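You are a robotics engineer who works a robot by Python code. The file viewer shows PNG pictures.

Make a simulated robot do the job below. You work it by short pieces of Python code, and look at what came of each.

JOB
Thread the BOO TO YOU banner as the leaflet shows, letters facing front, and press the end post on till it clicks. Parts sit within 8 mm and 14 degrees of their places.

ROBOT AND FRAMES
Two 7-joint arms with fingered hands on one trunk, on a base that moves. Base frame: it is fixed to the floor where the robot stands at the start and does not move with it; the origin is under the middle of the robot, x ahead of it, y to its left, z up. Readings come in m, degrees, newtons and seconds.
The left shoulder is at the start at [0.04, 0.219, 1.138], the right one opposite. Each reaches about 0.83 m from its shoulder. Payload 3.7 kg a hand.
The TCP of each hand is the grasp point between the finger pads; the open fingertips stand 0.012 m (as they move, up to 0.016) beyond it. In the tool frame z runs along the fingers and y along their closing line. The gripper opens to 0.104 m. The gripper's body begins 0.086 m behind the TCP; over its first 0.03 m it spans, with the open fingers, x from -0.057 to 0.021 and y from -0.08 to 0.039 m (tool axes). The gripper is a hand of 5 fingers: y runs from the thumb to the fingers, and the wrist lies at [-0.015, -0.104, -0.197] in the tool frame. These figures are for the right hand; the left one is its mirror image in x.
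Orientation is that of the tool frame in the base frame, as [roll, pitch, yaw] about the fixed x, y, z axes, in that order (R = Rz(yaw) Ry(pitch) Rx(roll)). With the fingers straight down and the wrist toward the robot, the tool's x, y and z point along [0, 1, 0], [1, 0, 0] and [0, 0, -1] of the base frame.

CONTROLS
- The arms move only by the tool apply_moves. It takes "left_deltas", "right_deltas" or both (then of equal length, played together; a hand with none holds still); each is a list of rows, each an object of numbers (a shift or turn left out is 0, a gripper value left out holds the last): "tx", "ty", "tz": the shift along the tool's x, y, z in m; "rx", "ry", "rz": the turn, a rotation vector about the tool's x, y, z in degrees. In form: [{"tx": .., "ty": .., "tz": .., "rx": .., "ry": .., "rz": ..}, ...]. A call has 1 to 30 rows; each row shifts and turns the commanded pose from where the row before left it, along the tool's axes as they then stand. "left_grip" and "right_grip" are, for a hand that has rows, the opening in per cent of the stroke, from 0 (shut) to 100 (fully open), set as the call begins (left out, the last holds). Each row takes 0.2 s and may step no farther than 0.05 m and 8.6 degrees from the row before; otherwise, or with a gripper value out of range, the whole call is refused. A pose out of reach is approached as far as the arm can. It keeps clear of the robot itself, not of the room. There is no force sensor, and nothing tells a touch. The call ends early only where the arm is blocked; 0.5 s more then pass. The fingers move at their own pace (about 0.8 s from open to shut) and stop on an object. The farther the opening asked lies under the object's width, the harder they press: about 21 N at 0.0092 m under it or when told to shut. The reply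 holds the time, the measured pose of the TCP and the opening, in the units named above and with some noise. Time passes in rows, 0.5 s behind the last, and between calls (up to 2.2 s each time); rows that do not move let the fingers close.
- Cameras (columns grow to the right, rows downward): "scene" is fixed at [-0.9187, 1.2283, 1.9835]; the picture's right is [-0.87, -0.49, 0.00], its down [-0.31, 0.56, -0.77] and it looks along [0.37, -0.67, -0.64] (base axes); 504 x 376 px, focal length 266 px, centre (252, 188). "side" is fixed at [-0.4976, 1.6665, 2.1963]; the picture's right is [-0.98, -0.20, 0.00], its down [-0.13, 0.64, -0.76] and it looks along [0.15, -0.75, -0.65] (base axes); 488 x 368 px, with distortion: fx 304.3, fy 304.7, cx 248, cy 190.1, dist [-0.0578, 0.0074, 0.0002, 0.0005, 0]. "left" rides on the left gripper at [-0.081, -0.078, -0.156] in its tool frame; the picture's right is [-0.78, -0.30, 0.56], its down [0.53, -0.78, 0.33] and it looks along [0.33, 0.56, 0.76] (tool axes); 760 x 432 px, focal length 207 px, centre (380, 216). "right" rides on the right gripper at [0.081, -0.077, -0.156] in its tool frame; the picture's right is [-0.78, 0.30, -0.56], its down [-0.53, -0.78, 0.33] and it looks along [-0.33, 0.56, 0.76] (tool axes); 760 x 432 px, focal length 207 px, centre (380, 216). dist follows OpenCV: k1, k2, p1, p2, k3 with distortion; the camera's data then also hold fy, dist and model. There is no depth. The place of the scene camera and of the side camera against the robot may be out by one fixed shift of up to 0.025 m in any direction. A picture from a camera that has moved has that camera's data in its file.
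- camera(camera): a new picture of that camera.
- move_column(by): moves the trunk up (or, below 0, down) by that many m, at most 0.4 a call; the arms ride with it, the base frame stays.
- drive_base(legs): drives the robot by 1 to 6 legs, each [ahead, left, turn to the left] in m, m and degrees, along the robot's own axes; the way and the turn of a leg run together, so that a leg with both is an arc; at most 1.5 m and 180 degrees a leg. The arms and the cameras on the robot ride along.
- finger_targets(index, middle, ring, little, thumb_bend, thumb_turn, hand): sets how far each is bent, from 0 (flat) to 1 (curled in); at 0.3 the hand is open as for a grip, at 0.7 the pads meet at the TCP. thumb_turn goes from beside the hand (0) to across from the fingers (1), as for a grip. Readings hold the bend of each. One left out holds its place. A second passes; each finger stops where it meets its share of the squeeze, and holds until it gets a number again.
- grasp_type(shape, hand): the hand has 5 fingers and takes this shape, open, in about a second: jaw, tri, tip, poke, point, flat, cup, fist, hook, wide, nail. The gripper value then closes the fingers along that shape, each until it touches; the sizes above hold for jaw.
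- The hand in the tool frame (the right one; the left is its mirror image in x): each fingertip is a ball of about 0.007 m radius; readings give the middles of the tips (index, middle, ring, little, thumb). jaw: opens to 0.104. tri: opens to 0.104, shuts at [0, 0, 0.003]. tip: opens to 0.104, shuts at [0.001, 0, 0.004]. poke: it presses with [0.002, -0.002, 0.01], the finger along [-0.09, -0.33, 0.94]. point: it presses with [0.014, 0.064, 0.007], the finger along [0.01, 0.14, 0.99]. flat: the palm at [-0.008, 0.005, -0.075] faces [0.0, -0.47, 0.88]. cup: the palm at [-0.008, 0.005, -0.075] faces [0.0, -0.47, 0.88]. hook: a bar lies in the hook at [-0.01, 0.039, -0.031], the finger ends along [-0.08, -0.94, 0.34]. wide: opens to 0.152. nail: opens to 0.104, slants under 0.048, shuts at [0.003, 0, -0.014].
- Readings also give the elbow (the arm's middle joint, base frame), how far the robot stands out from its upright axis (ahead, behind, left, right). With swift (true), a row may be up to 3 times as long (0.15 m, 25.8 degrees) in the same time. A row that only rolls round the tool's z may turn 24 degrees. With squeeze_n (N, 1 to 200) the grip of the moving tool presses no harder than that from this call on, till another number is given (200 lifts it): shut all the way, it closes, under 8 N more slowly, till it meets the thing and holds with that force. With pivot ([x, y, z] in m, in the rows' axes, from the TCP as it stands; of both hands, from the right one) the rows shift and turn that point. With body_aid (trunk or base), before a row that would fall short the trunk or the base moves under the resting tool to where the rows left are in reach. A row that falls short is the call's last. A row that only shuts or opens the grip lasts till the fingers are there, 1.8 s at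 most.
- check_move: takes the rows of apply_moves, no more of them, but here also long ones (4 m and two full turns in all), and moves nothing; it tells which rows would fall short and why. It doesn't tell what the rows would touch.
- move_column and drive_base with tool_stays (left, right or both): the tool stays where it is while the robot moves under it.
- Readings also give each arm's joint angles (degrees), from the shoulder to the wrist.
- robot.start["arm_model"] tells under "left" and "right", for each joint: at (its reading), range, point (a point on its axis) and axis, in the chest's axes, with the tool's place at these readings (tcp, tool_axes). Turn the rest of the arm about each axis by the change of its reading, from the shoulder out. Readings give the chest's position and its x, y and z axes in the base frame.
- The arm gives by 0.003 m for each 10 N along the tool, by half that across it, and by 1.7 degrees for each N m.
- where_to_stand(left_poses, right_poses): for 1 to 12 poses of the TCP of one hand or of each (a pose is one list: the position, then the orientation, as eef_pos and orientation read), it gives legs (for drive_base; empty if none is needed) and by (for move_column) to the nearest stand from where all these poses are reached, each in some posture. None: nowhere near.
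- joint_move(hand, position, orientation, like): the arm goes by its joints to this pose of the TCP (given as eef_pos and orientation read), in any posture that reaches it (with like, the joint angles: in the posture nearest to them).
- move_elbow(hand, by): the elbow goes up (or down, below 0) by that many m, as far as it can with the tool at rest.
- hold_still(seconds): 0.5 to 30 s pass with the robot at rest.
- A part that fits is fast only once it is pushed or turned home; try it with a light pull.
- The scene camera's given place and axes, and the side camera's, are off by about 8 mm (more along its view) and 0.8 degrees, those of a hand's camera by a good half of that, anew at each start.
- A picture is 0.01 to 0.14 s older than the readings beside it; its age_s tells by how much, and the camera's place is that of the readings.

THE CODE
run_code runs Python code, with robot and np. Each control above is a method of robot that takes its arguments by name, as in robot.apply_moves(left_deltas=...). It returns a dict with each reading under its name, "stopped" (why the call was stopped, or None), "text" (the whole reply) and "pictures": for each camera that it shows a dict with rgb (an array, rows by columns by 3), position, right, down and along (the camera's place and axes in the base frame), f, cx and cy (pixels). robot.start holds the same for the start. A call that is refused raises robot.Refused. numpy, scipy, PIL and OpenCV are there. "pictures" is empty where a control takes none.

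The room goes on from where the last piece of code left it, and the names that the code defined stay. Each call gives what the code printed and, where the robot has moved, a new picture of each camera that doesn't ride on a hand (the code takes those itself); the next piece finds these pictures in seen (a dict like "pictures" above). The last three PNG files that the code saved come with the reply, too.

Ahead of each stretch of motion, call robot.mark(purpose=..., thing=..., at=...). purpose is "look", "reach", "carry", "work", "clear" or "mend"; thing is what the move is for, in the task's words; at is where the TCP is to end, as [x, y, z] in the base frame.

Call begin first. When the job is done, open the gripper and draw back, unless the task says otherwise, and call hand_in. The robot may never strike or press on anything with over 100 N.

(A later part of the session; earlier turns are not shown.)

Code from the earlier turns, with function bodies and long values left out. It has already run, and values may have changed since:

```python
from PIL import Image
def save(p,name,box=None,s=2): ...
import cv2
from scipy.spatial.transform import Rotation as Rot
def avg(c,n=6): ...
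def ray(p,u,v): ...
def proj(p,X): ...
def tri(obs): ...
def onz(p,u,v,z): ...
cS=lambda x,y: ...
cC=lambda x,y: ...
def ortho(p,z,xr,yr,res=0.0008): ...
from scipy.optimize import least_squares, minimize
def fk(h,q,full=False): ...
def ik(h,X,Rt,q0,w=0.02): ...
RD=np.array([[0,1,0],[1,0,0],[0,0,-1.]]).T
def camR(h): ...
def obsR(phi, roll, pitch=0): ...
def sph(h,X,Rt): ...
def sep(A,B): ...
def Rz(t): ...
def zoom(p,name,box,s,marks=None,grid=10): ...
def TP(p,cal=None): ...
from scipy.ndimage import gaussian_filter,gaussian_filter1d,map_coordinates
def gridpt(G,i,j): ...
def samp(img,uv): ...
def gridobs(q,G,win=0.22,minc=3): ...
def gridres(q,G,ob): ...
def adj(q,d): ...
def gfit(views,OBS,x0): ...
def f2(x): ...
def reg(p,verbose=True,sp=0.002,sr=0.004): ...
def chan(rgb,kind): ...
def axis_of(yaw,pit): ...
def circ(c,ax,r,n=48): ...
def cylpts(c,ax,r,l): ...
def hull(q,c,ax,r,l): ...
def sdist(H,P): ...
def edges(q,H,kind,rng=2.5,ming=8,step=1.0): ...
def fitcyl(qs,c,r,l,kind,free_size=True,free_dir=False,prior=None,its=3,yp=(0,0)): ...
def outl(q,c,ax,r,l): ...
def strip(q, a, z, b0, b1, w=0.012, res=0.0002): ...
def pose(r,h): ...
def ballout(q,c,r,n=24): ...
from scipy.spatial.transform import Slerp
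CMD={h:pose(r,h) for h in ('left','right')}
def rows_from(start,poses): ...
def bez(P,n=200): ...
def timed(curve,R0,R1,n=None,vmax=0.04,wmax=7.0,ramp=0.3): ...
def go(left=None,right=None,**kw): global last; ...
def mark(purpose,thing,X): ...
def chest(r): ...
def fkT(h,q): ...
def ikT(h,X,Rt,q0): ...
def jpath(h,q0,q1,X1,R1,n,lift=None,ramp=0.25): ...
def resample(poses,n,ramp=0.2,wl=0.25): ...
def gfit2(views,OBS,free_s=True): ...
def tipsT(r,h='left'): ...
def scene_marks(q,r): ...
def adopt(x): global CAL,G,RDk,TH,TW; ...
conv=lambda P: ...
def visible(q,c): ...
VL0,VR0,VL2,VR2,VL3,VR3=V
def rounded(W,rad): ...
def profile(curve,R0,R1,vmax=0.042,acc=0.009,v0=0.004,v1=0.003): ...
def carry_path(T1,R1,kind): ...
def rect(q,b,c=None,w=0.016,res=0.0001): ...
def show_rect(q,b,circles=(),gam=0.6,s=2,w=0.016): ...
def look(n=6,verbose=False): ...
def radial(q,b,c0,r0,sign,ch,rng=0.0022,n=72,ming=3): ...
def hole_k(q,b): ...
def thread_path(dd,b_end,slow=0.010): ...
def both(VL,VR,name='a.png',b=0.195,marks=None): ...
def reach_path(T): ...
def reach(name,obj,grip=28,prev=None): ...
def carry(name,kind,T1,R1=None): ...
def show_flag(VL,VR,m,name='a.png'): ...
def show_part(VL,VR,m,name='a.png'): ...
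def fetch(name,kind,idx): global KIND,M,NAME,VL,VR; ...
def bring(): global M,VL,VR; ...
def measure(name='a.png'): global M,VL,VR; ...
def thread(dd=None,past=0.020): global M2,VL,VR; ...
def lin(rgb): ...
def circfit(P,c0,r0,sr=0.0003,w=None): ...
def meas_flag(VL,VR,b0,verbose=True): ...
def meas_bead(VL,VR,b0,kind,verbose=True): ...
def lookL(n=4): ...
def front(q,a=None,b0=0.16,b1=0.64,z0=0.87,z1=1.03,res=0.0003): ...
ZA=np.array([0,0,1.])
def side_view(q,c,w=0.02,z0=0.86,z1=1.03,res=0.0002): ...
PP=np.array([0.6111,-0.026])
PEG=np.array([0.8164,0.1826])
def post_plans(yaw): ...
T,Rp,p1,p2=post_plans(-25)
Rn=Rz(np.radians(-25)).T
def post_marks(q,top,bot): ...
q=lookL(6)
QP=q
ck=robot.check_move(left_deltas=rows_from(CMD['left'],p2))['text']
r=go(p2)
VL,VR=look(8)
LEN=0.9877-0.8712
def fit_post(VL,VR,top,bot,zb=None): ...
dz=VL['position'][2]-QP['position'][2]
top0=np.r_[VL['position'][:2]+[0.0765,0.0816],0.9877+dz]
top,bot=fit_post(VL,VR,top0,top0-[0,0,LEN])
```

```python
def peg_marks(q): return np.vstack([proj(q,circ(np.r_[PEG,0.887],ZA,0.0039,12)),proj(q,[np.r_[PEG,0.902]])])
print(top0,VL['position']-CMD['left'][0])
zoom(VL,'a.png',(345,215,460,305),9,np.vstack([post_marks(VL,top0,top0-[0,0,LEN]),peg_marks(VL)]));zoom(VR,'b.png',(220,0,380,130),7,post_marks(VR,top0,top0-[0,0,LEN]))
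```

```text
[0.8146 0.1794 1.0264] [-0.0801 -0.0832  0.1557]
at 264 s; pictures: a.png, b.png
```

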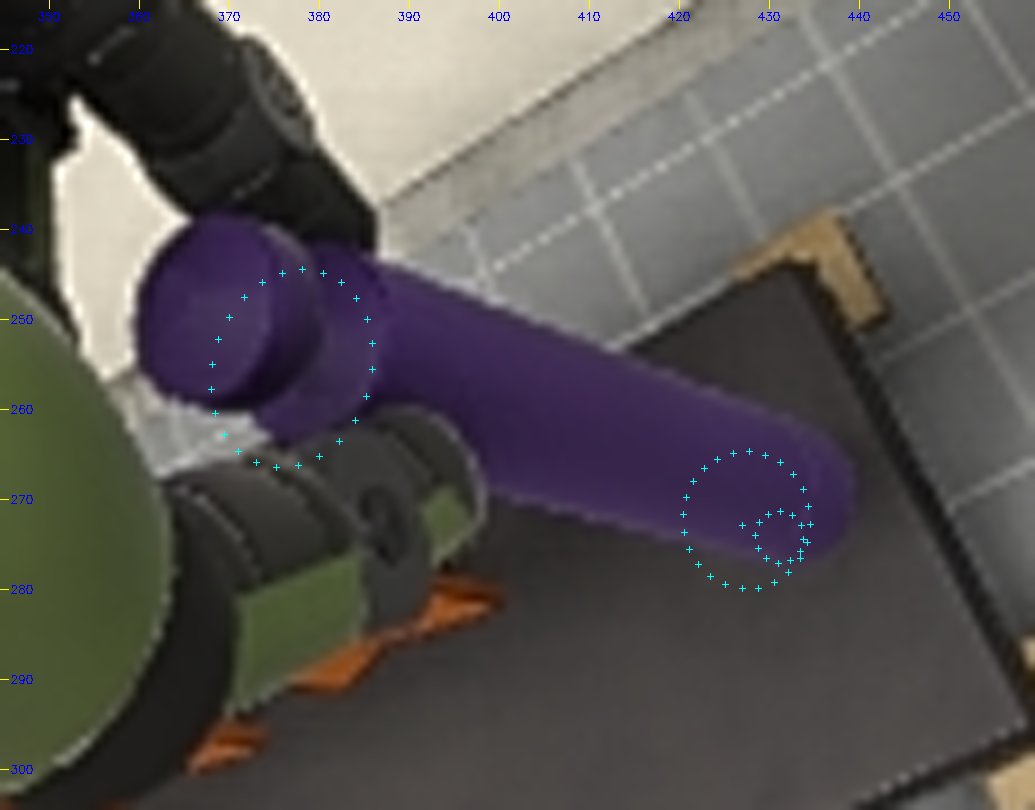

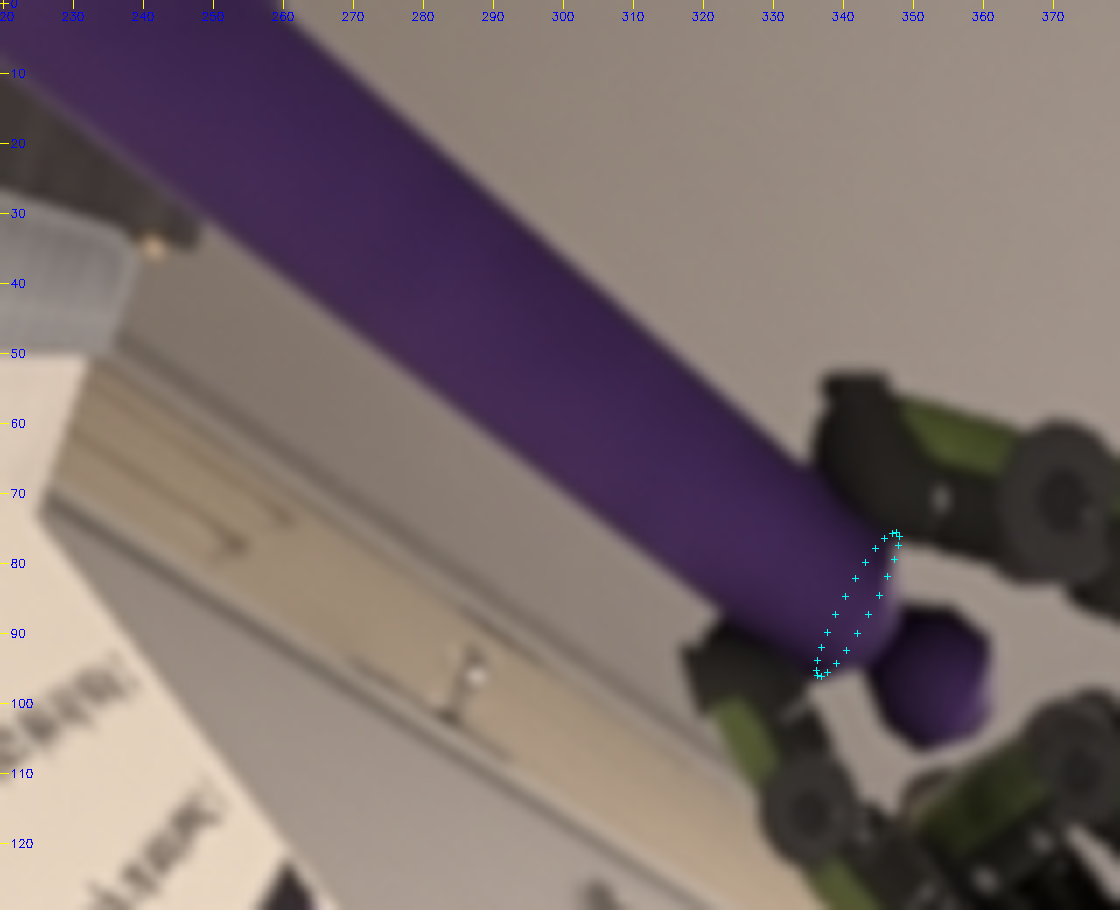

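```python
def fit_post(VL,VR,top,bot,umin=398):
    x=np.r_[top,(bot-top)[:2]/LEN];x0=x.copy()
    def cyl(x):
        d=np.r_[x[3],x[4],-1.];d/=np.linalg.norm(d);return x[:3]+d*LEN/2,-d
    g=lin(VR['rgb'])[...,1]
    for it in range(4):
        c,ax=cyl(x);E=edges(VL,hull(VL,c,ax,0.0097,LEN),'p',rng=4 if it==0 else 1.5,ming=4)
        E=E[(E[:,0]>umin)|((E[:,0]>388)&(E[:,1]<255))]
        obs=[]
        for z in np.arange(0.955,x[2]-0.02,0.004):
            pc=c+ax*(z-c[2])/ax[2];t=np.arange(-0.016,0.016,0.0001);P=np.stack([pc[0]+t,np.full_like(t,pc[1]),np.full_like(t,z)],1);uv=proj(VR,P)
            if uv.min()<2: continue
            pr=map_coordinates(g,[uv[:,1],uv[:,0]],order=1);gd=gaussian_filter1d(pr,4,order=1)
            k0=np.argmin(gd[:130]);k1=190+np.argmax(gd[190:]);obs.append((P[(k0+k1)//2],(k1-k0)*0.1))
        def f(y):
            x=x0+y*np.array([.001]*3+[.01]*2);c,ax=cyl(x);rr=[]
            for P,w in obs:
                pc=c+ax*(P[2]-c[2])/ax[2];k=(pc[1]-VR['position'][1])/(P[1]-VR['position'][1]);rr.append((VR['position'][0]+(P[0]-VR['position'][0])*k-pc[0])/0.0006)
            return np.r_[sdist(hull(VL,c,ax,0.0097,LEN),E)/0.3,rr,y[2]/0.2,y[:2]/3]
        s=least_squares(f,(x-x0)/np.array([.001]*3+[.01]*2)+1e-3,loss='soft_l1',bounds=(-30,30),diff_step=None);x=x0+s.x*np.array([.001]*3+[.01]*2)
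    c,ax=cyl(x);top,bot=c+ax*LEN/2,c-ax*LEN/2
    print('top',top.round(4),'bottom',bot.round(4),'bottom-peg',((bot[:2]-PEG)*1e3).round(2),'tilt',np.degrees(x[3:]).round(2),'n',len(E),round(np.median(abs(s.fun)),2),'R a/width',[(round(float(P[0]-PEG[0])*1e3,1),round(float(w),1)) for P,w in obs[::3]])
    return top,bot,E
VL,VR=look(8)
top,bot,E=fit_post(VL,VR,top0+[0.0005,-0.003,0],top0+[0.0005,-0.007,-LEN])
zoom(VL,'a.png',(345,215,460,305),9,np.vstack([post_marks(VL,top,bot),E]))
```

```text
top [0.8163 0.1763 1.0263] bottom [0.8151 0.1722 0.9099] bottom-peg [ -1.29 -10.39] tilt [-0.58 -2.02] n 105 0.84 R a/width [(-1.1, 19.6), (-1.1, 19.7), (-1.0, 19.6), (-0.9, 19.7)]
at 264 s; pictures: a.png
```

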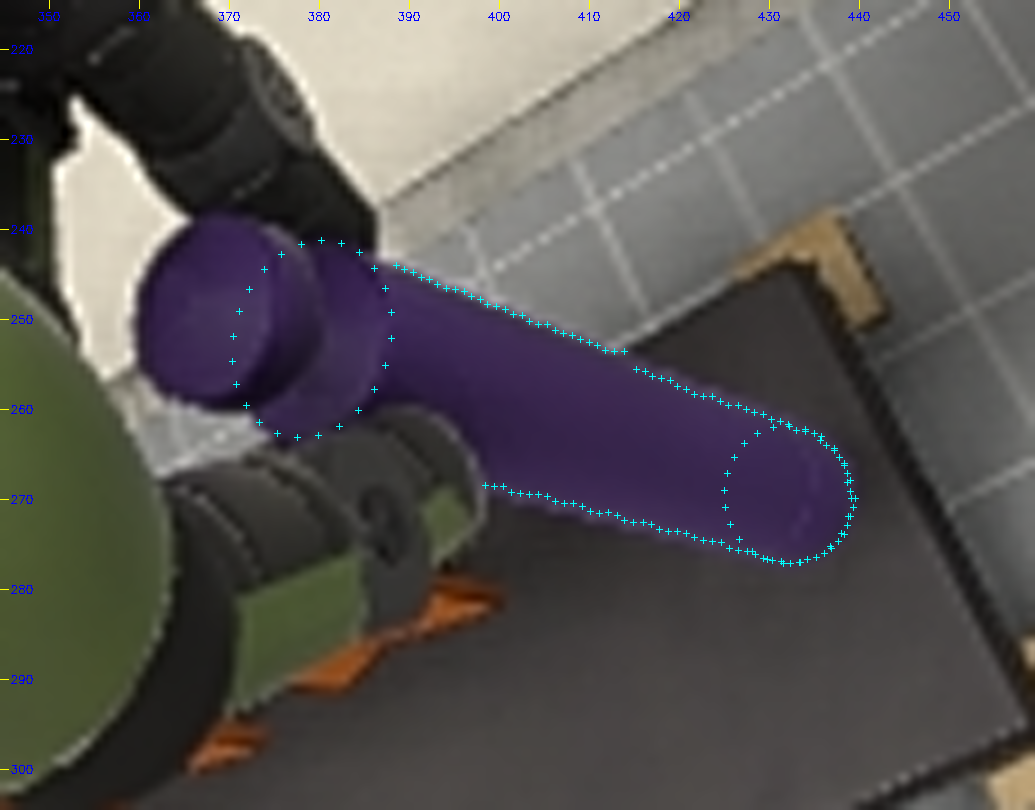

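```python
def post_to(top,bot,zb,tilt=1.0):
    d=(bot-top)/np.linalg.norm(bot-top);w=np.cross(d,[0,0,-1.]);Q=Rot.from_rotvec(w*tilt).as_matrix()
    X0,R0=CMD['left'];return np.r_[PEG,zb]+Q@(X0-bot),Q@R0
X1,R1=post_to(top,bot,0.9065);X0,R0=CMD['left'];print((X1-X0)*1e3)
sp=Slerp([0,1],Rot.from_matrix([R0,R1]));pl=[(X0+(X1-X0)*u,sp(u).as_matrix()) for u in (0.2,0.55,0.85,1.0)]
mark('carry','end post',X1)
r=go(pl);print(r['left_fingertips'])
VL,VR=look(8)
top,bot,E=fit_post(VL,VR,np.r_[PEG,0.9065+LEN+(VL['position'][2]-X1[2]-0.1557)*0],np.r_[PEG,0.9065]);print(VL['position']-X1)
zoom(VL,'a.png',(345,215,460,305),9,np.vstack([post_marks(VL,top,bot),peg_marks(VL)]));zoom(VR,'b.png',(220,0,380,130),6,post_marks(VR,top,bot))
```

```text
[ 0.1867  6.506  -3.0891]
left t 264.8 at [0.8163 0.1864 1.0192] err mm [-2.1 -1.1  2.3] deg [-0.1 -0.1 -0.2] w 0.0136
[[-0.003, 0.0142, 0.0047], [0.0076, -0.0033, -0.0581], [0.0249, -0.0048, -0.0662], [0.0371, -0.0055, -0.0716], [-0.0029, -0.0147, 0.0028]]
top [0.8154 0.1831 1.0229] bottom [0.8144 0.1823 0.9064] bottom-peg [-1.99 -0.35] tilt [-0.46 -0.43] n 106 0.86 R a/width [(-2.0, 19.7), (-1.9, 19.6), (-1.3, 20.8), (-2.1, 19.7)]
[-0.0827 -0.088   0.152 ]
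at 265 s; pictures: scene, side, a.png, b.png
```

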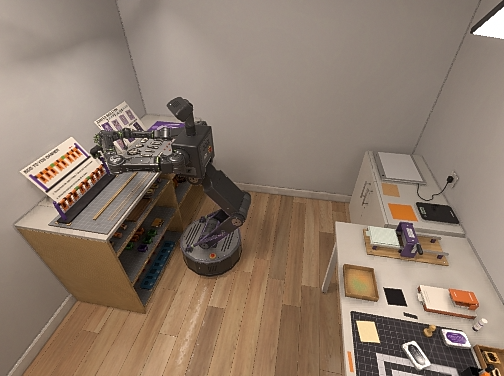

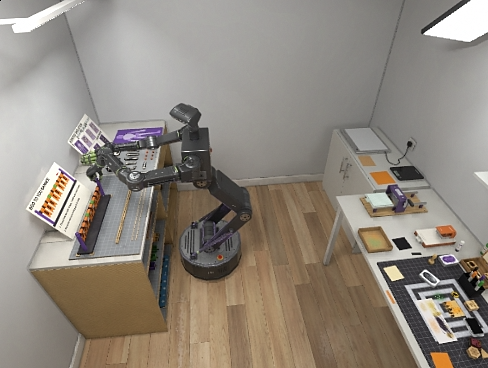

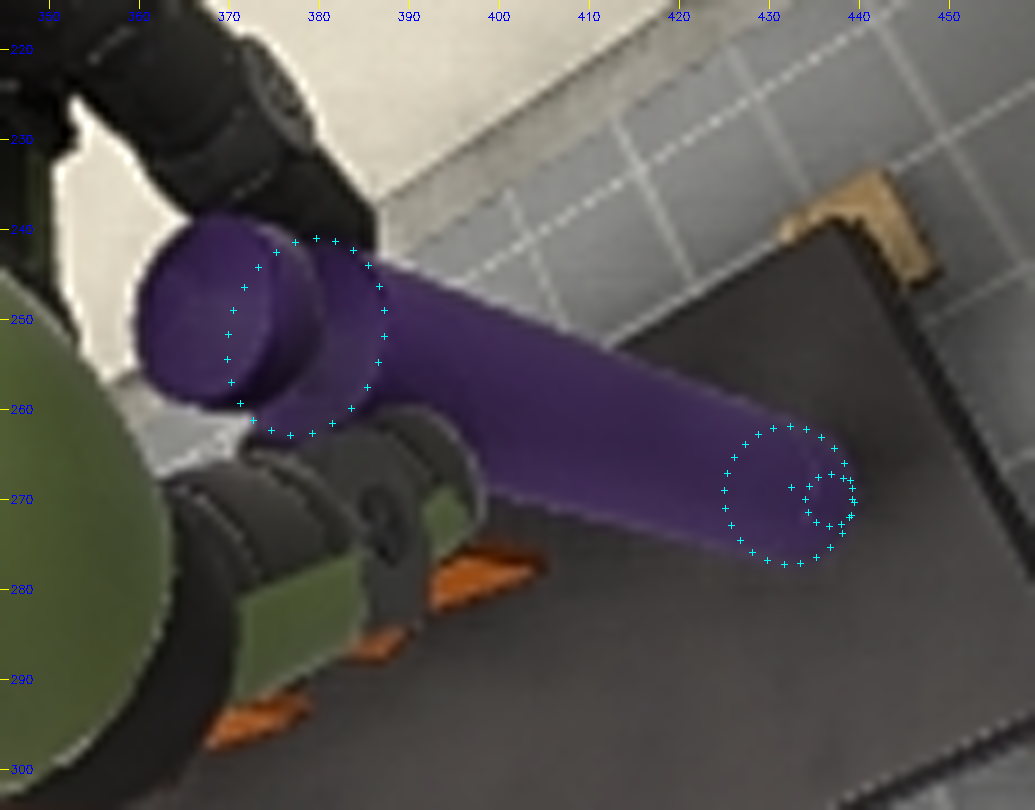

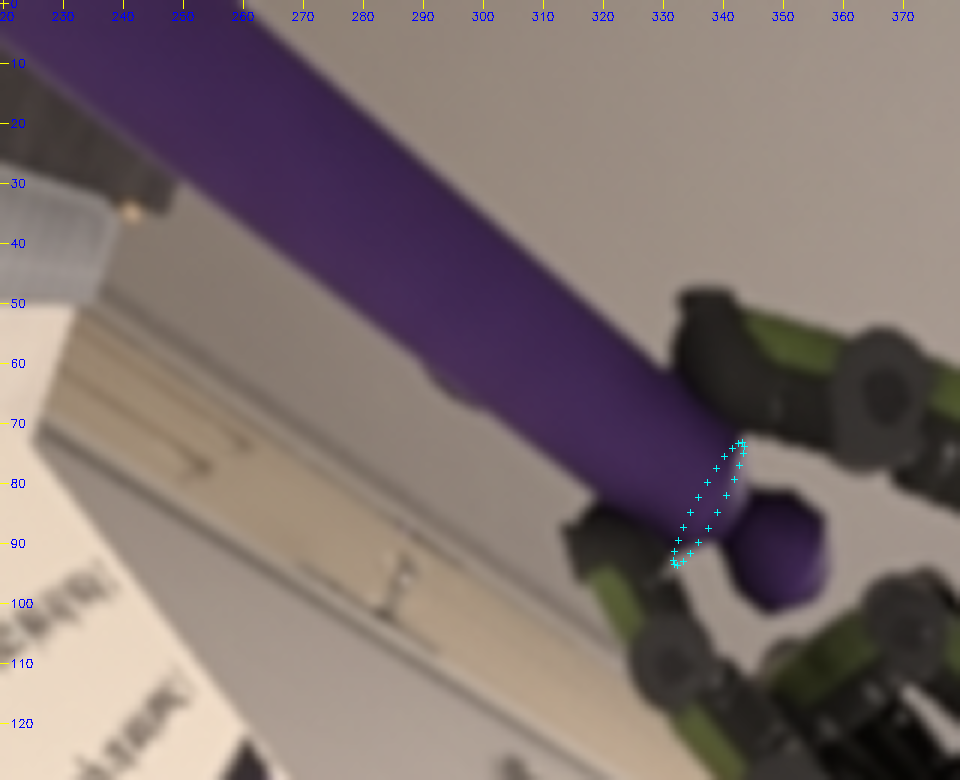

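```python
def camframe(q,P): return np.stack([q['right'],q['down'],q['along']])@(P-q['position'])
def fromcam(q,p): return q['position']+np.stack([q['right'],q['down'],q['along']]).T@p
tc,bc=camframe(VL,top),camframe(VL,bot);VLa=VL
X0,R0=CMD['left'];c=np.array([0.0021,0.0003,0])
pl=[(X0+c*0.7,R0),(X0+c+[0,0,-0.0015],R0),(X0+c+[0,0,-0.004],R0),(X0+c+[0,0,-0.007],R0),(X0+c+[0,0,-0.010],R0)]
mark('work','press the end post on its peg',X0+c+[0,0,-0.023])
r=go(pl);print(r['left_fingertips'])
VL,VR=look(8)
top,bot,E=fit_post(VL,VR,fromcam(VL,tc),fromcam(VL,bc));print(VL['position']-CMD['left'][0],(camframe(VL,bot)-bc)*1e3)
zoom(VL,'a.png',(345,215,460,305),9,np.vstack([post_marks(VL,fromcam(VL,tc),fromcam(VL,bc)),peg_marks(VL)]));zoom(VR,'b.png',(220,0,380,130),6,post_marks(VR,top,bot))
```

```text
left t 266.3 at [0.8181 0.186  1.0093] err mm [-2.4 -1.8  2.4] deg [-0.1 -0.1 -0.2] w 0.0136
[[-0.003, 0.0142, 0.0047], [0.0076, -0.0033, -0.0581], [0.0249, -0.0048, -0.0662], [0.0371, -0.0055, -0.0716], [-0.0029, -0.0147, 0.0028]]
top [0.8179 0.1828 1.0125] bottom [0.8169 0.183  0.896 ] bottom-peg [0.46 0.35] tilt [-0.52  0.1 ] n 106 1.01 R a/width [(0.5, 19.5), (0.6, 19.6), (0.5, 19.7)]
[-0.0821 -0.0887  0.1517] [-0.6702  0.663   0.3871]
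at 266 s; pictures: scene, side, a.png, b.png
```

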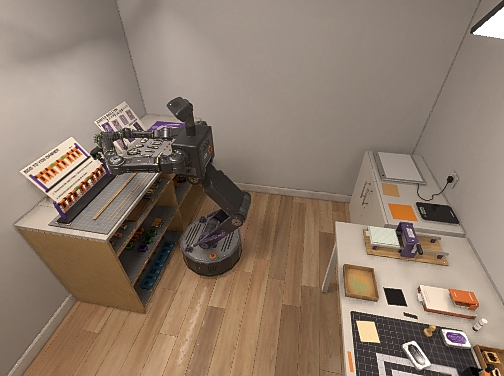

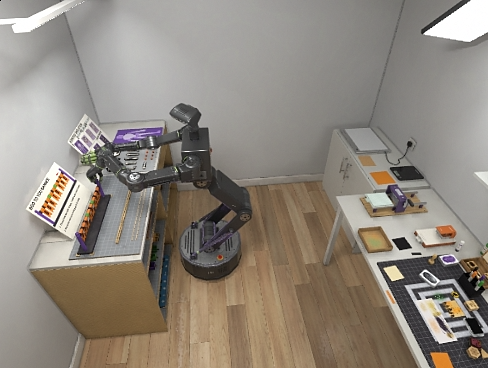

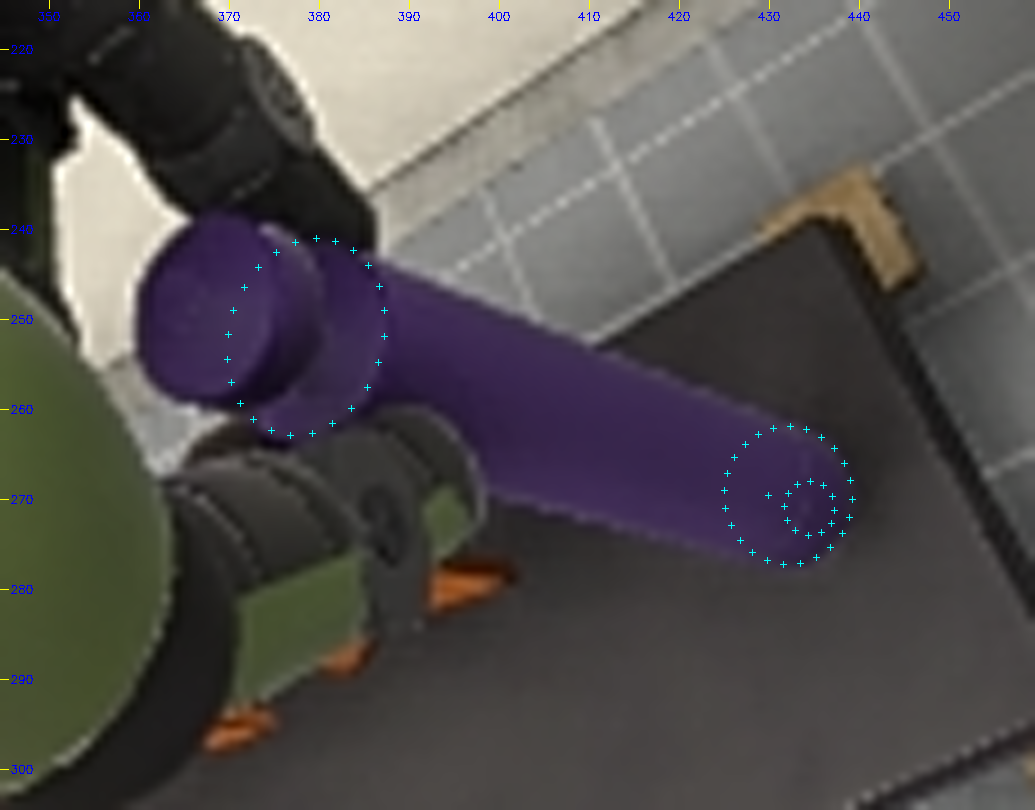

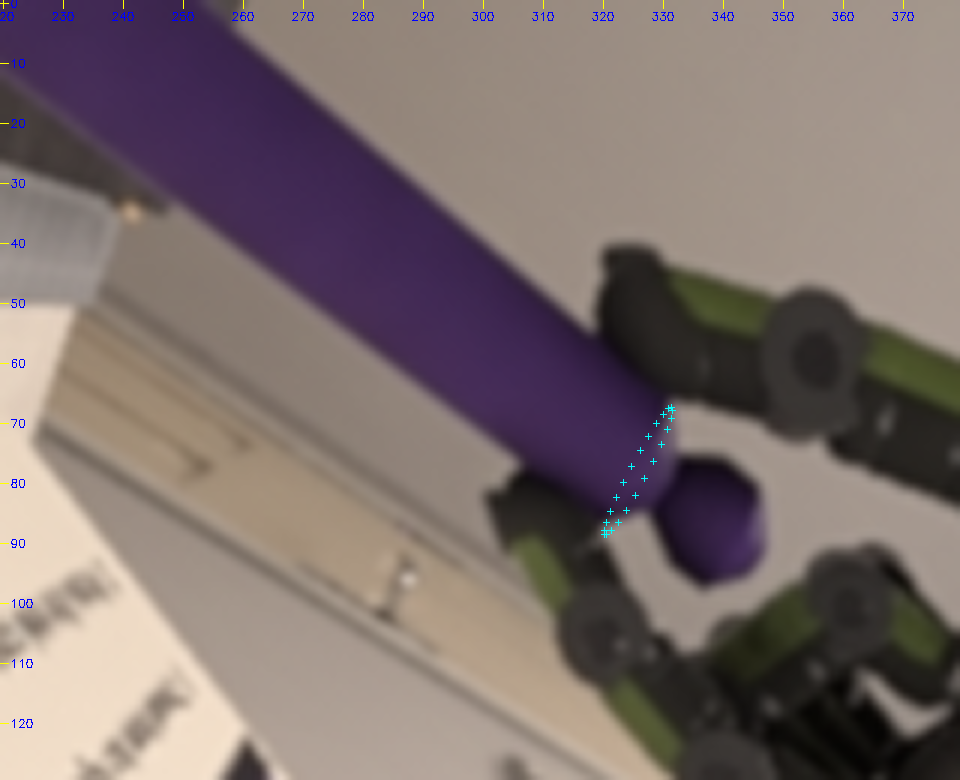

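```python
def knob(VR,verbose=True):
    g=lin(VR['rgb'])[...,1];zs=np.arange(1.005,1.05,0.00005);out=[]
    for da in (-0.005,-0.004,0.004,0.005):
        uv=proj(VR,np.stack([np.full_like(zs,PEG[0]+0.0007+da),np.full_like(zs,PEG[1]),zs],1))
        pr=map_coordinates(g,[uv[:,1],uv[:,0]],order=1);gd=gaussian_filter1d(pr,8,order=1);lo=int(np.argmin(pr[200:600]))+200
        out.append(zs[lo+np.argmax(gd[lo:lo+300])])
    if verbose: print('knob shoulder z',np.round(out,4),round(float(np.mean(out)),5))
    return np.mean(out)
k0=knob(VR);VRb,VLb=VR,VL
X0,R0=CMD['left']
pl=[(X0+[-0.0002,0,-d],R0) for d in (0.002,0.005,0.008,0.010,0.012,0.0135,0.0145,0.0145)]
r=go(pl);print(r['left_fingertips'])
VL,VR=look(8);k1=knob(VR);print('moved down',(k0-k1)*1e3,'cam-cmd',(VL['position']-CMD['left'][0])*1e3,'cam moved',(VL['position']-VLb['position'])*1e3)
zoom(VL,'a.png',(345,215,460,305),9,np.vstack([post_marks(VL,np.r_[PEG,0.887+LEN],np.r_[PEG,0.887])]))
Image.fromarray(np.hstack([(255*(rect(v,PEG[1],c=np.array([0.817,0,1.015]),w=0.025)/255.)**0.7).astype(np.uint8) for v in (VRb,VR)])).save('b.png')
```

```text
knob shoulder z [1.0314 1.0321 1.0321 1.0311] 1.03165
left t 268.0 at [0.8187 0.1872 0.9979] err mm [-1.6 -0.6  5.5] deg [-0.2 -0.2 -0.1] w 0.0136
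[[-0.0035, 0.0126, 0.0035], [0.0076, -0.0033, -0.0581], [0.0249, -0.0048, -0.0662], [0.0371, -0.0055, -0.0716], [-0.0029, -0.0147, 0.0028]]
knob shoulder z [1.022  1.0235 1.0229 1.0219] 1.02255
moved down 9.100000000019204 cam-cmd [-82.3006 -88.2374 156.1015] cam moved [ -0.4074   0.4286 -10.1011]
at 268 s; pictures: scene, side, a.png, b.png
```

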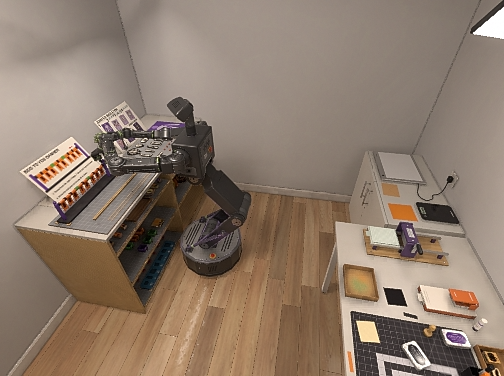

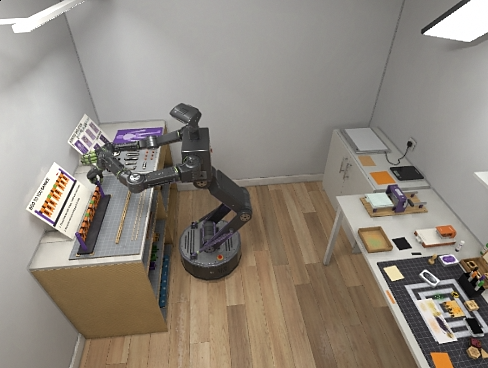

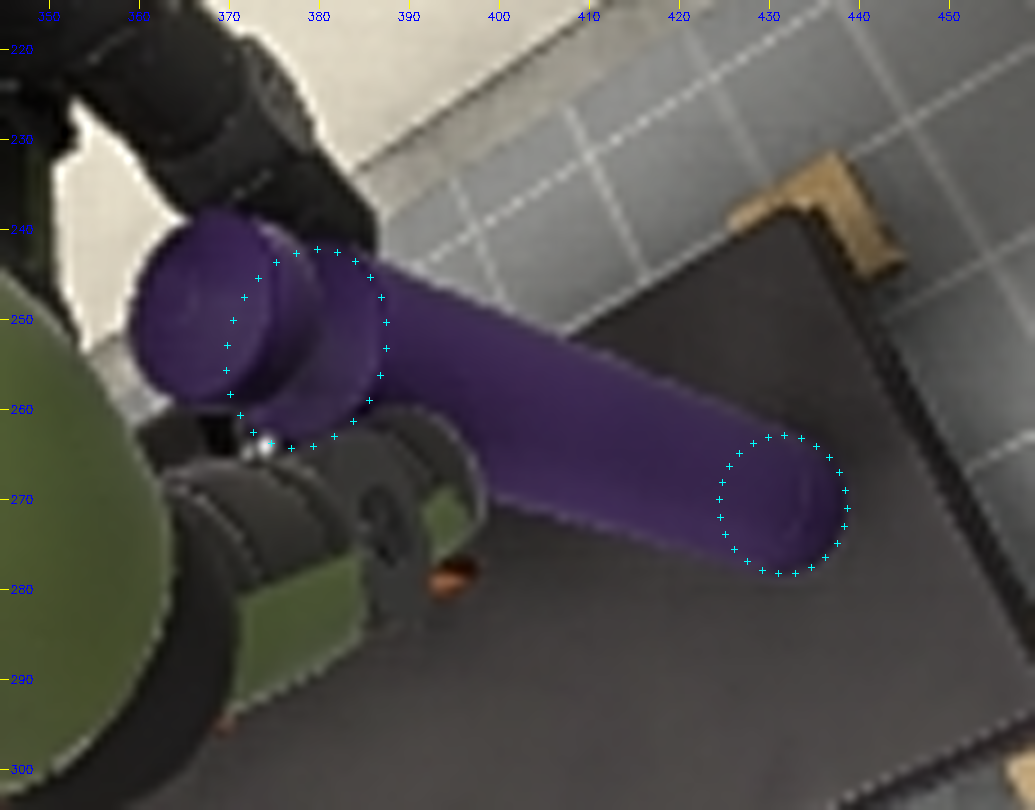

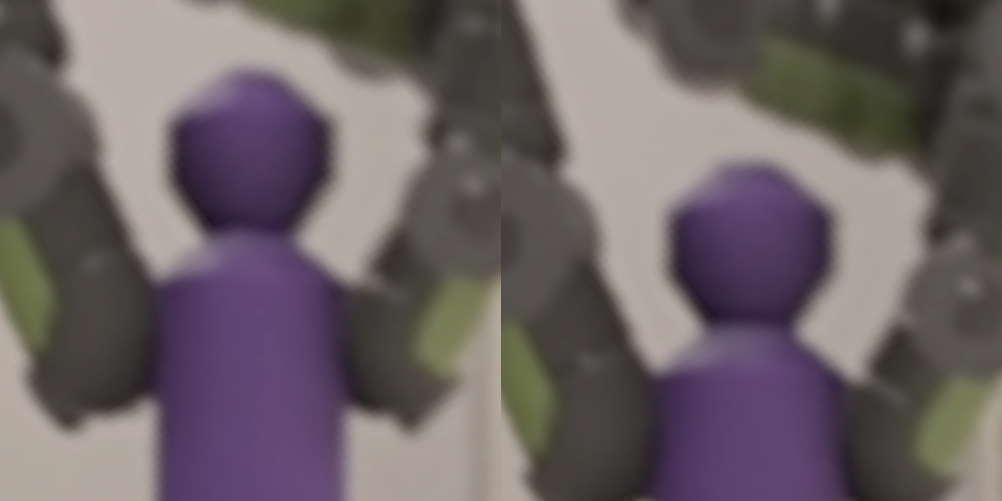

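```python
VRc,VLc=VR,VL;X0,R0=CMD['left']
mark('work','light pull on the end post',X0+[0,0,0.0078])
r=go([(X0+[0,0,d],R0) for d in (0.003,0.0055,0.007,0.0078,0.0078)]);print(r['left_fingertips'])
VL,VR=look(8);k2=knob(VR);print('post rose',(k2-k1)*1e3,'cam-cmd',(VL['position']-CMD['left'][0])*1e3,'cam moved',(VL['position']-VLc['position'])*1e3)
ims=[ortho(v,0.887,(0.76,0.87),(0.14,0.23),0.0002) for v in (VLc,VL)]
Image.fromarray(np.hstack(ims)).save('a.png')
Image.fromarray(np.hstack([(255*(rect(v,PEG[1],c=np.array([0.817,0,1.015]),w=0.025)/255.)**0.7).astype(np.uint8) for v in (VRc,VR)])).save('b.png')
```

```text
left t 269.1 at [0.8183 0.1862 1.0001] err mm [-2.  -1.6 -0.1] deg [-0.   0.2 -0.2] w 0.0136
[[-0.0035, 0.0126, 0.0035], [0.0076, -0.0033, -0.0581], [0.0249, -0.0048, -0.0662], [0.0371, -0.0055, -0.0716], [-0.0027, -0.0159, 0.0029]]
knob shoulder z [1.0216 1.0226 1.0223 1.0217] 1.02201
post rose -0.5375000000011898 cam-cmd [-81.148  -88.4462 149.6616] cam moved [ 1.1526 -0.2088  1.3601]
at 269 s; pictures: scene, side, a.png, b.png
```

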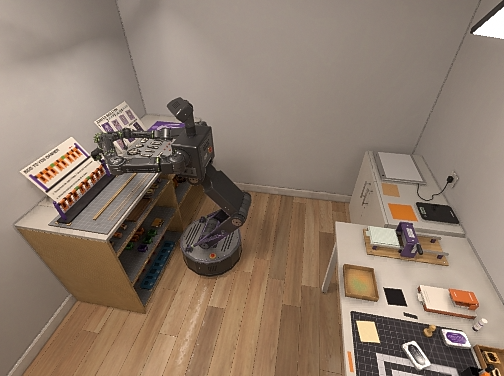

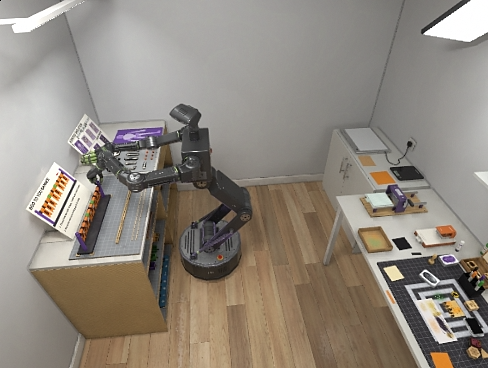

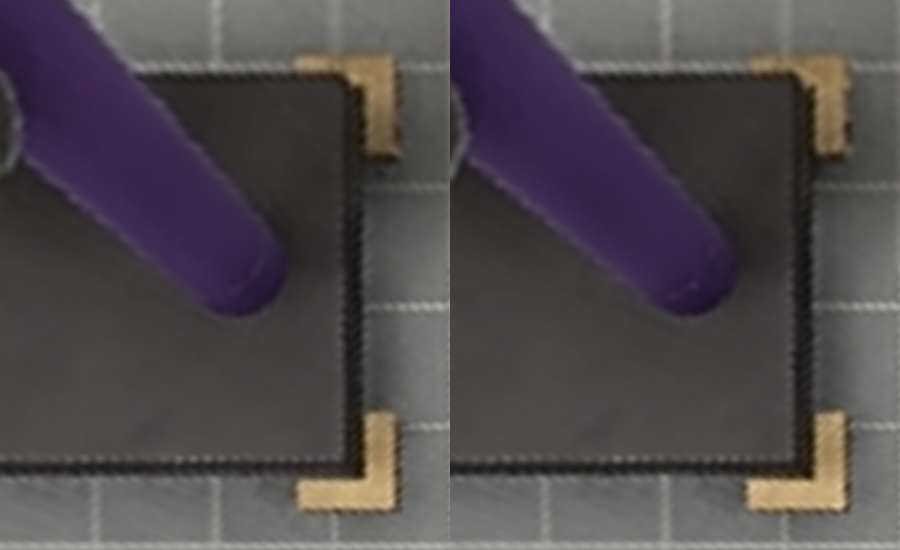

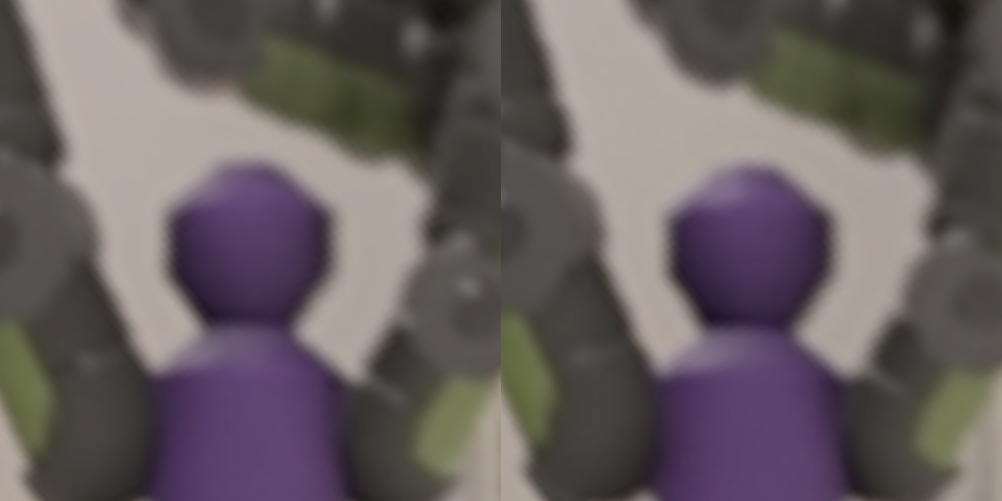

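```python
hm=np.zeros((432,760),np.uint8);cv2.fillPoly(hm,[np.array([(0,285),(150,255),(300,168),(330,172),(385,205),(420,330),(400,345),(240,432),(0,432)])],1)
q0_=VL3;off=q0_['position']-np.array([0.5588,0.400,0.925])
pts=np.array([[0.817,0.6145,1.024],[0.817,0.6145,0.93],[0.817,0.183,1.03],[0.817,0.183,0.887],[0.817,0.5,0.925],[0.817,0.4,0.925]])
for a in (0.46,0.52):
  for b in (0.25,0.32,0.4):
    for z in (0.98,1.02,1.06):
        q=dict(q0_);q['position']=np.array([a,b,z])+off;uv=proj(q,pts)
        ok=[int(3<u<757 and 3<v<429 and not hm[int(v),int(u)]) for u,v in uv];print(a,b,z,ok,uv[2].round())
```

```text
0.46 0.25 0.98 [1, 0, 1, 1, 1, 1] [326.  31.]
0.46 0.25 1.02 [1, 0, 1, 1, 0, 1] [343.  54.]
0.46 0.25 1.06 [1, 0, 1, 1, 0, 0] [358.  74.]
0.46 0.32 0.98 [1, 1, 0, 1, 1, 1] [359.  -9.]
0.46 0.32 1.02 [1, 0, 1, 1, 0, 1] [375.  20.]
0.46 0.32 1.06 [1, 0, 1, 1, 0, 1] [388.  44.]
0.46 0.4 0.98 [1, 1, 0, 1, 1, 1] [403. -62.]
0.46 0.4 1.02 [1, 0, 0, 1, 1, 1] [416. -26.]
0.46 0.4 1.06 [1, 0, 1, 1, 1, 1] [426.   4.]
0.52 0.25 0.98 [1, 0, 1, 1, 0, 0] [333.  42.]
0.52 0.25 1.02 [1, 0, 1, 1, 0, 0] [351.  67.]
0.52 0.25 1.06 [0, 0, 1, 1, 0, 0] [367.  88.]
0.52 0.32 0.98 [1, 0, 0, 1, 0, 1] [370.  -1.]
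0.52 0.32 1.02 [1, 0, 1, 1, 0, 1] [386.  30.]
0.52 0.32 1.06 [0, 0, 1, 1, 0, 1] [400.  55.]
0.52 0.4 0.98 [1, 0, 0, 1, 1, 1] [422. -61.]
0.52 0.4 1.02 [1, 0, 0, 1, 1, 1] [434. -20.]
0.52 0.4 1.06 [0, 0, 1, 1, 1, 1] [443.  12.]
at 269 s; pictures: none, as the robot has not moved
```

```python
X0,R0=CMD['left'];TL=np.array([0.49,0.385,1.04])
pl=[CMD['left']]+profile(rounded([X0,[X0[0],X0[1],1.075],[0.68,0.24,1.08],TL],[0.02,0.08]),R0,RD,v0=0.006,vmax=0.04)
Xr,Rr=CMD['right'];TR=np.array([0.66,0.02,1.19])
prr=[CMD['right']]*3+timed(bez([Xr,Xr+[-0.01,-0.04,0.05],Xr+[-0.12,-0.07,0.09],TR]),Rr,Rr,n=len(pl)-3)
print(len(pl),min(sep(sph('left',*a),sph('right',*b)) for a,b in zip(pl,prr)),max(np.linalg.norm([w['tx'],w['ty'],w['tz']]) for w in rows_from(CMD['right'],prr)))
print(np.array([p[0] for p in pl[:7]]).round(3))
ck=robot.check_move(left_deltas=rows_from(CMD['left'],pl),right_deltas=rows_from(CMD['right'],prr))['text'];print(ck[:250])
if ck.startswith('every'):
    mark('clear','end post',TL)
    r=go(pl,prr,left_grip=50,right_grip=50)
    q=lookL(8);save(q,'l.png');Image.fromarray(front(q,z1=1.04)).save('a.png')
    C3=avg('scene',6);save(C3,'c.png',(10,100,190,250),7)
```

```text
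17 0.042623156612922986 0.029463573052160526
[[0.82  0.188 1.   ]
 [0.82  0.188 1.006]
 [0.82  0.188 1.021]
 [0.82  0.188 1.045]
 [0.811 0.191 1.074]
 [0.774 0.205 1.077]
 [0.737 0.219 1.078]]
left hand would fall short: row 17 (row 17: joint 4 at its end (1 is at the shoulder); short by 0.005 m and 0.0 degrees; the last pose is in reach with the trunk moved by -0.05 m; with body_aid the robot looks for a place from which the rows are in r
at 269 s; pictures: scene, side
```

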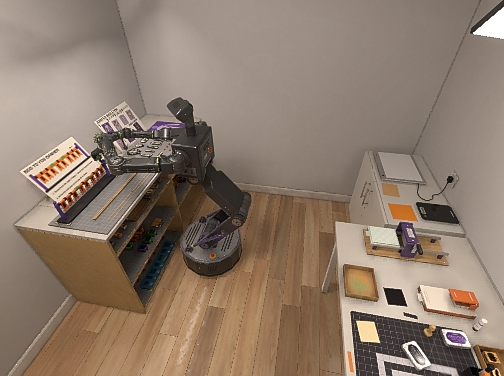

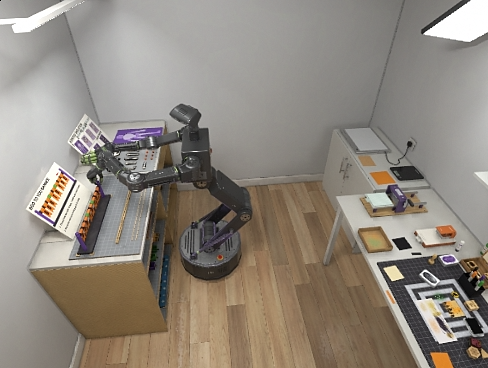

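```python
TL=np.array([0.52,0.375,1.035])
pl=[CMD['left']]+profile(rounded([X0,[X0[0],X0[1],1.078],[0.68,0.24,1.08],TL],[0.02,0.08]),R0,RD,v0=0.006,vmax=0.04)
prr=[CMD['right']]*3+timed(bez([Xr,Xr+[-0.01,-0.04,0.05],Xr+[-0.12,-0.07,0.09],TR]),Rr,Rr,n=len(pl)-3)
ck=robot.check_move(left_deltas=rows_from(CMD['left'],pl),right_deltas=rows_from(CMD['right'],prr))['text'];print(ck[:250])
if ck.startswith('every'):
    mark('clear','end post',TL)
    r=go(pl,prr,left_grip=50,right_grip=50)
    q=lookL(8);save(q,'l.png');Image.fromarray(front(q,z1=1.04)).save('a.png')
    C3=avg('scene',6);save(C3,'c.png',(10,100,190,250),7)
```

```text
every row is in reach
left fingertips at the last pose, as now bent (base frame): [[0.383, 0.525, 1.032], [0.364, 0.53, 1.094], [0.357, 0.545, 1.102], [0.353, 0.557, 1.107], [0.356, 0.515, 1.033]]
right fingertips at the last pose, as now bent (base 
left t 273.8 at [0.518  0.3746 1.0367] err mm [-2.  -0.4  1.7] deg [ 0.3 -0.1 -0.2] w 0.0523
right t 273.8 at [0.6606 0.0183 1.1905] err mm [ 0.6 -1.7  0.5] deg [-0.2 -0.1 -0.1] w 0.051
at 274 s; pictures: scene, side, l.png, a.png, c.png
```

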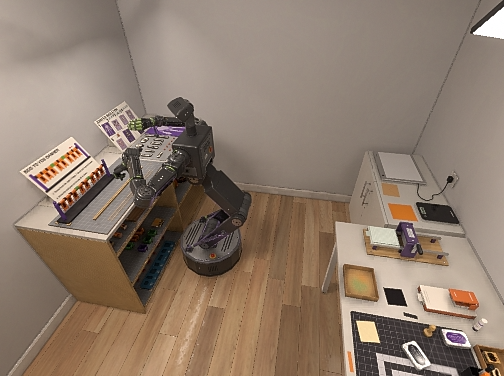

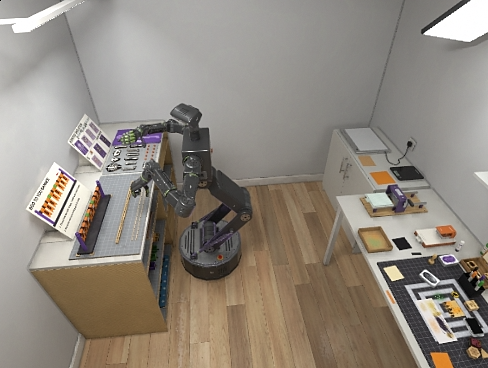

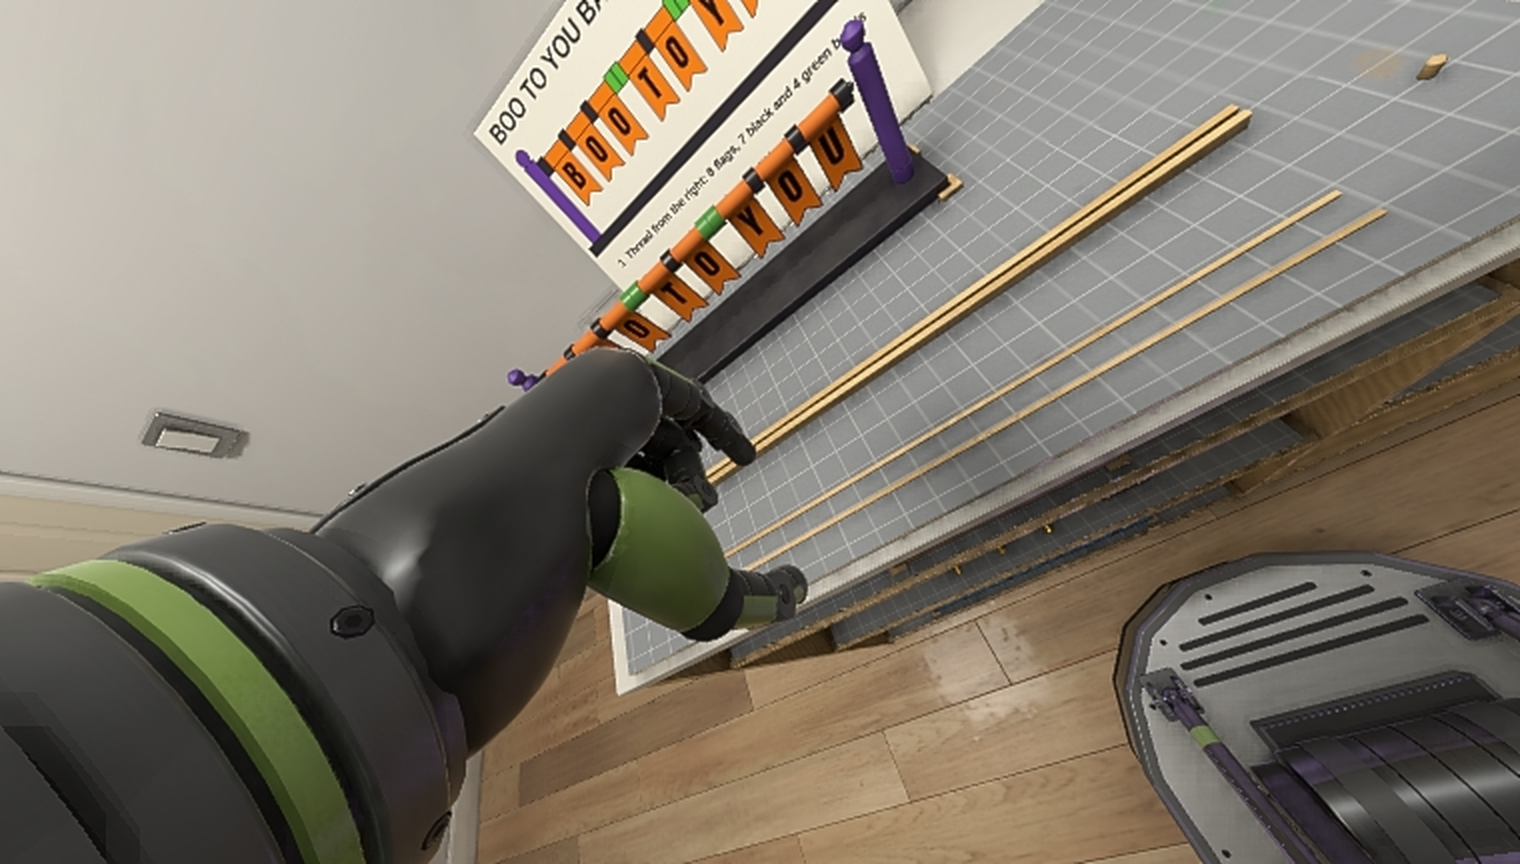

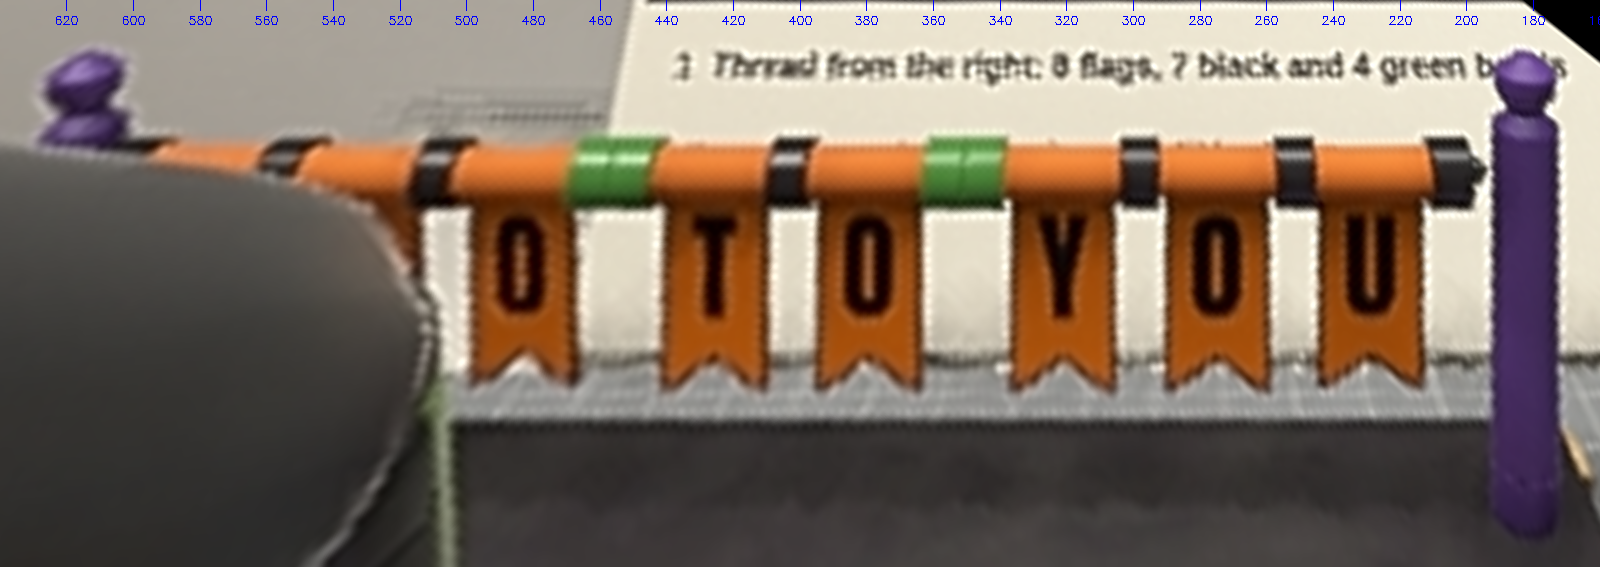

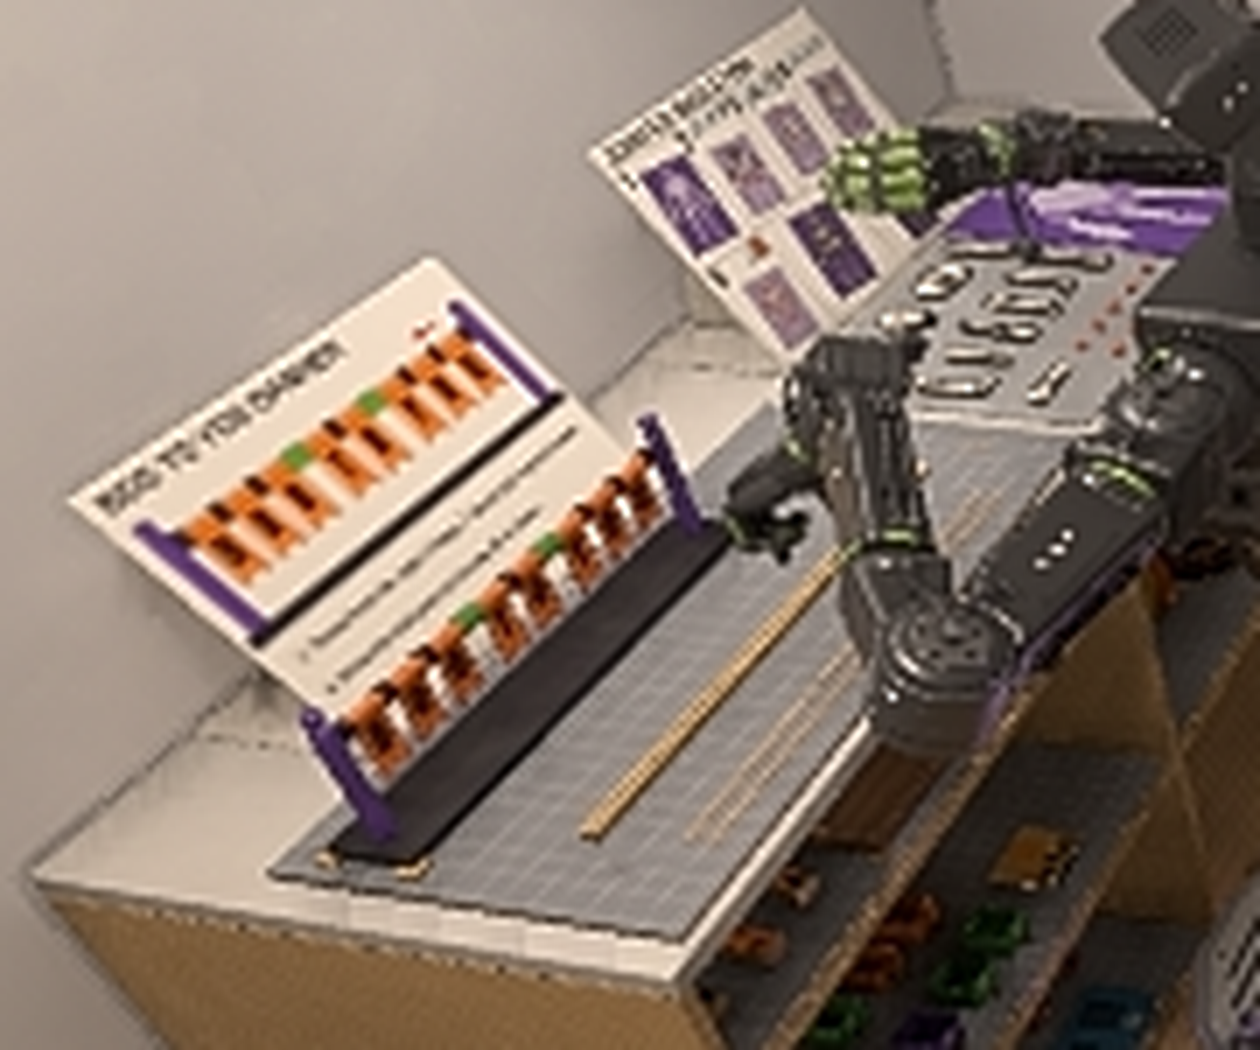

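Request:
hand_in()

```text
Handed in.
```

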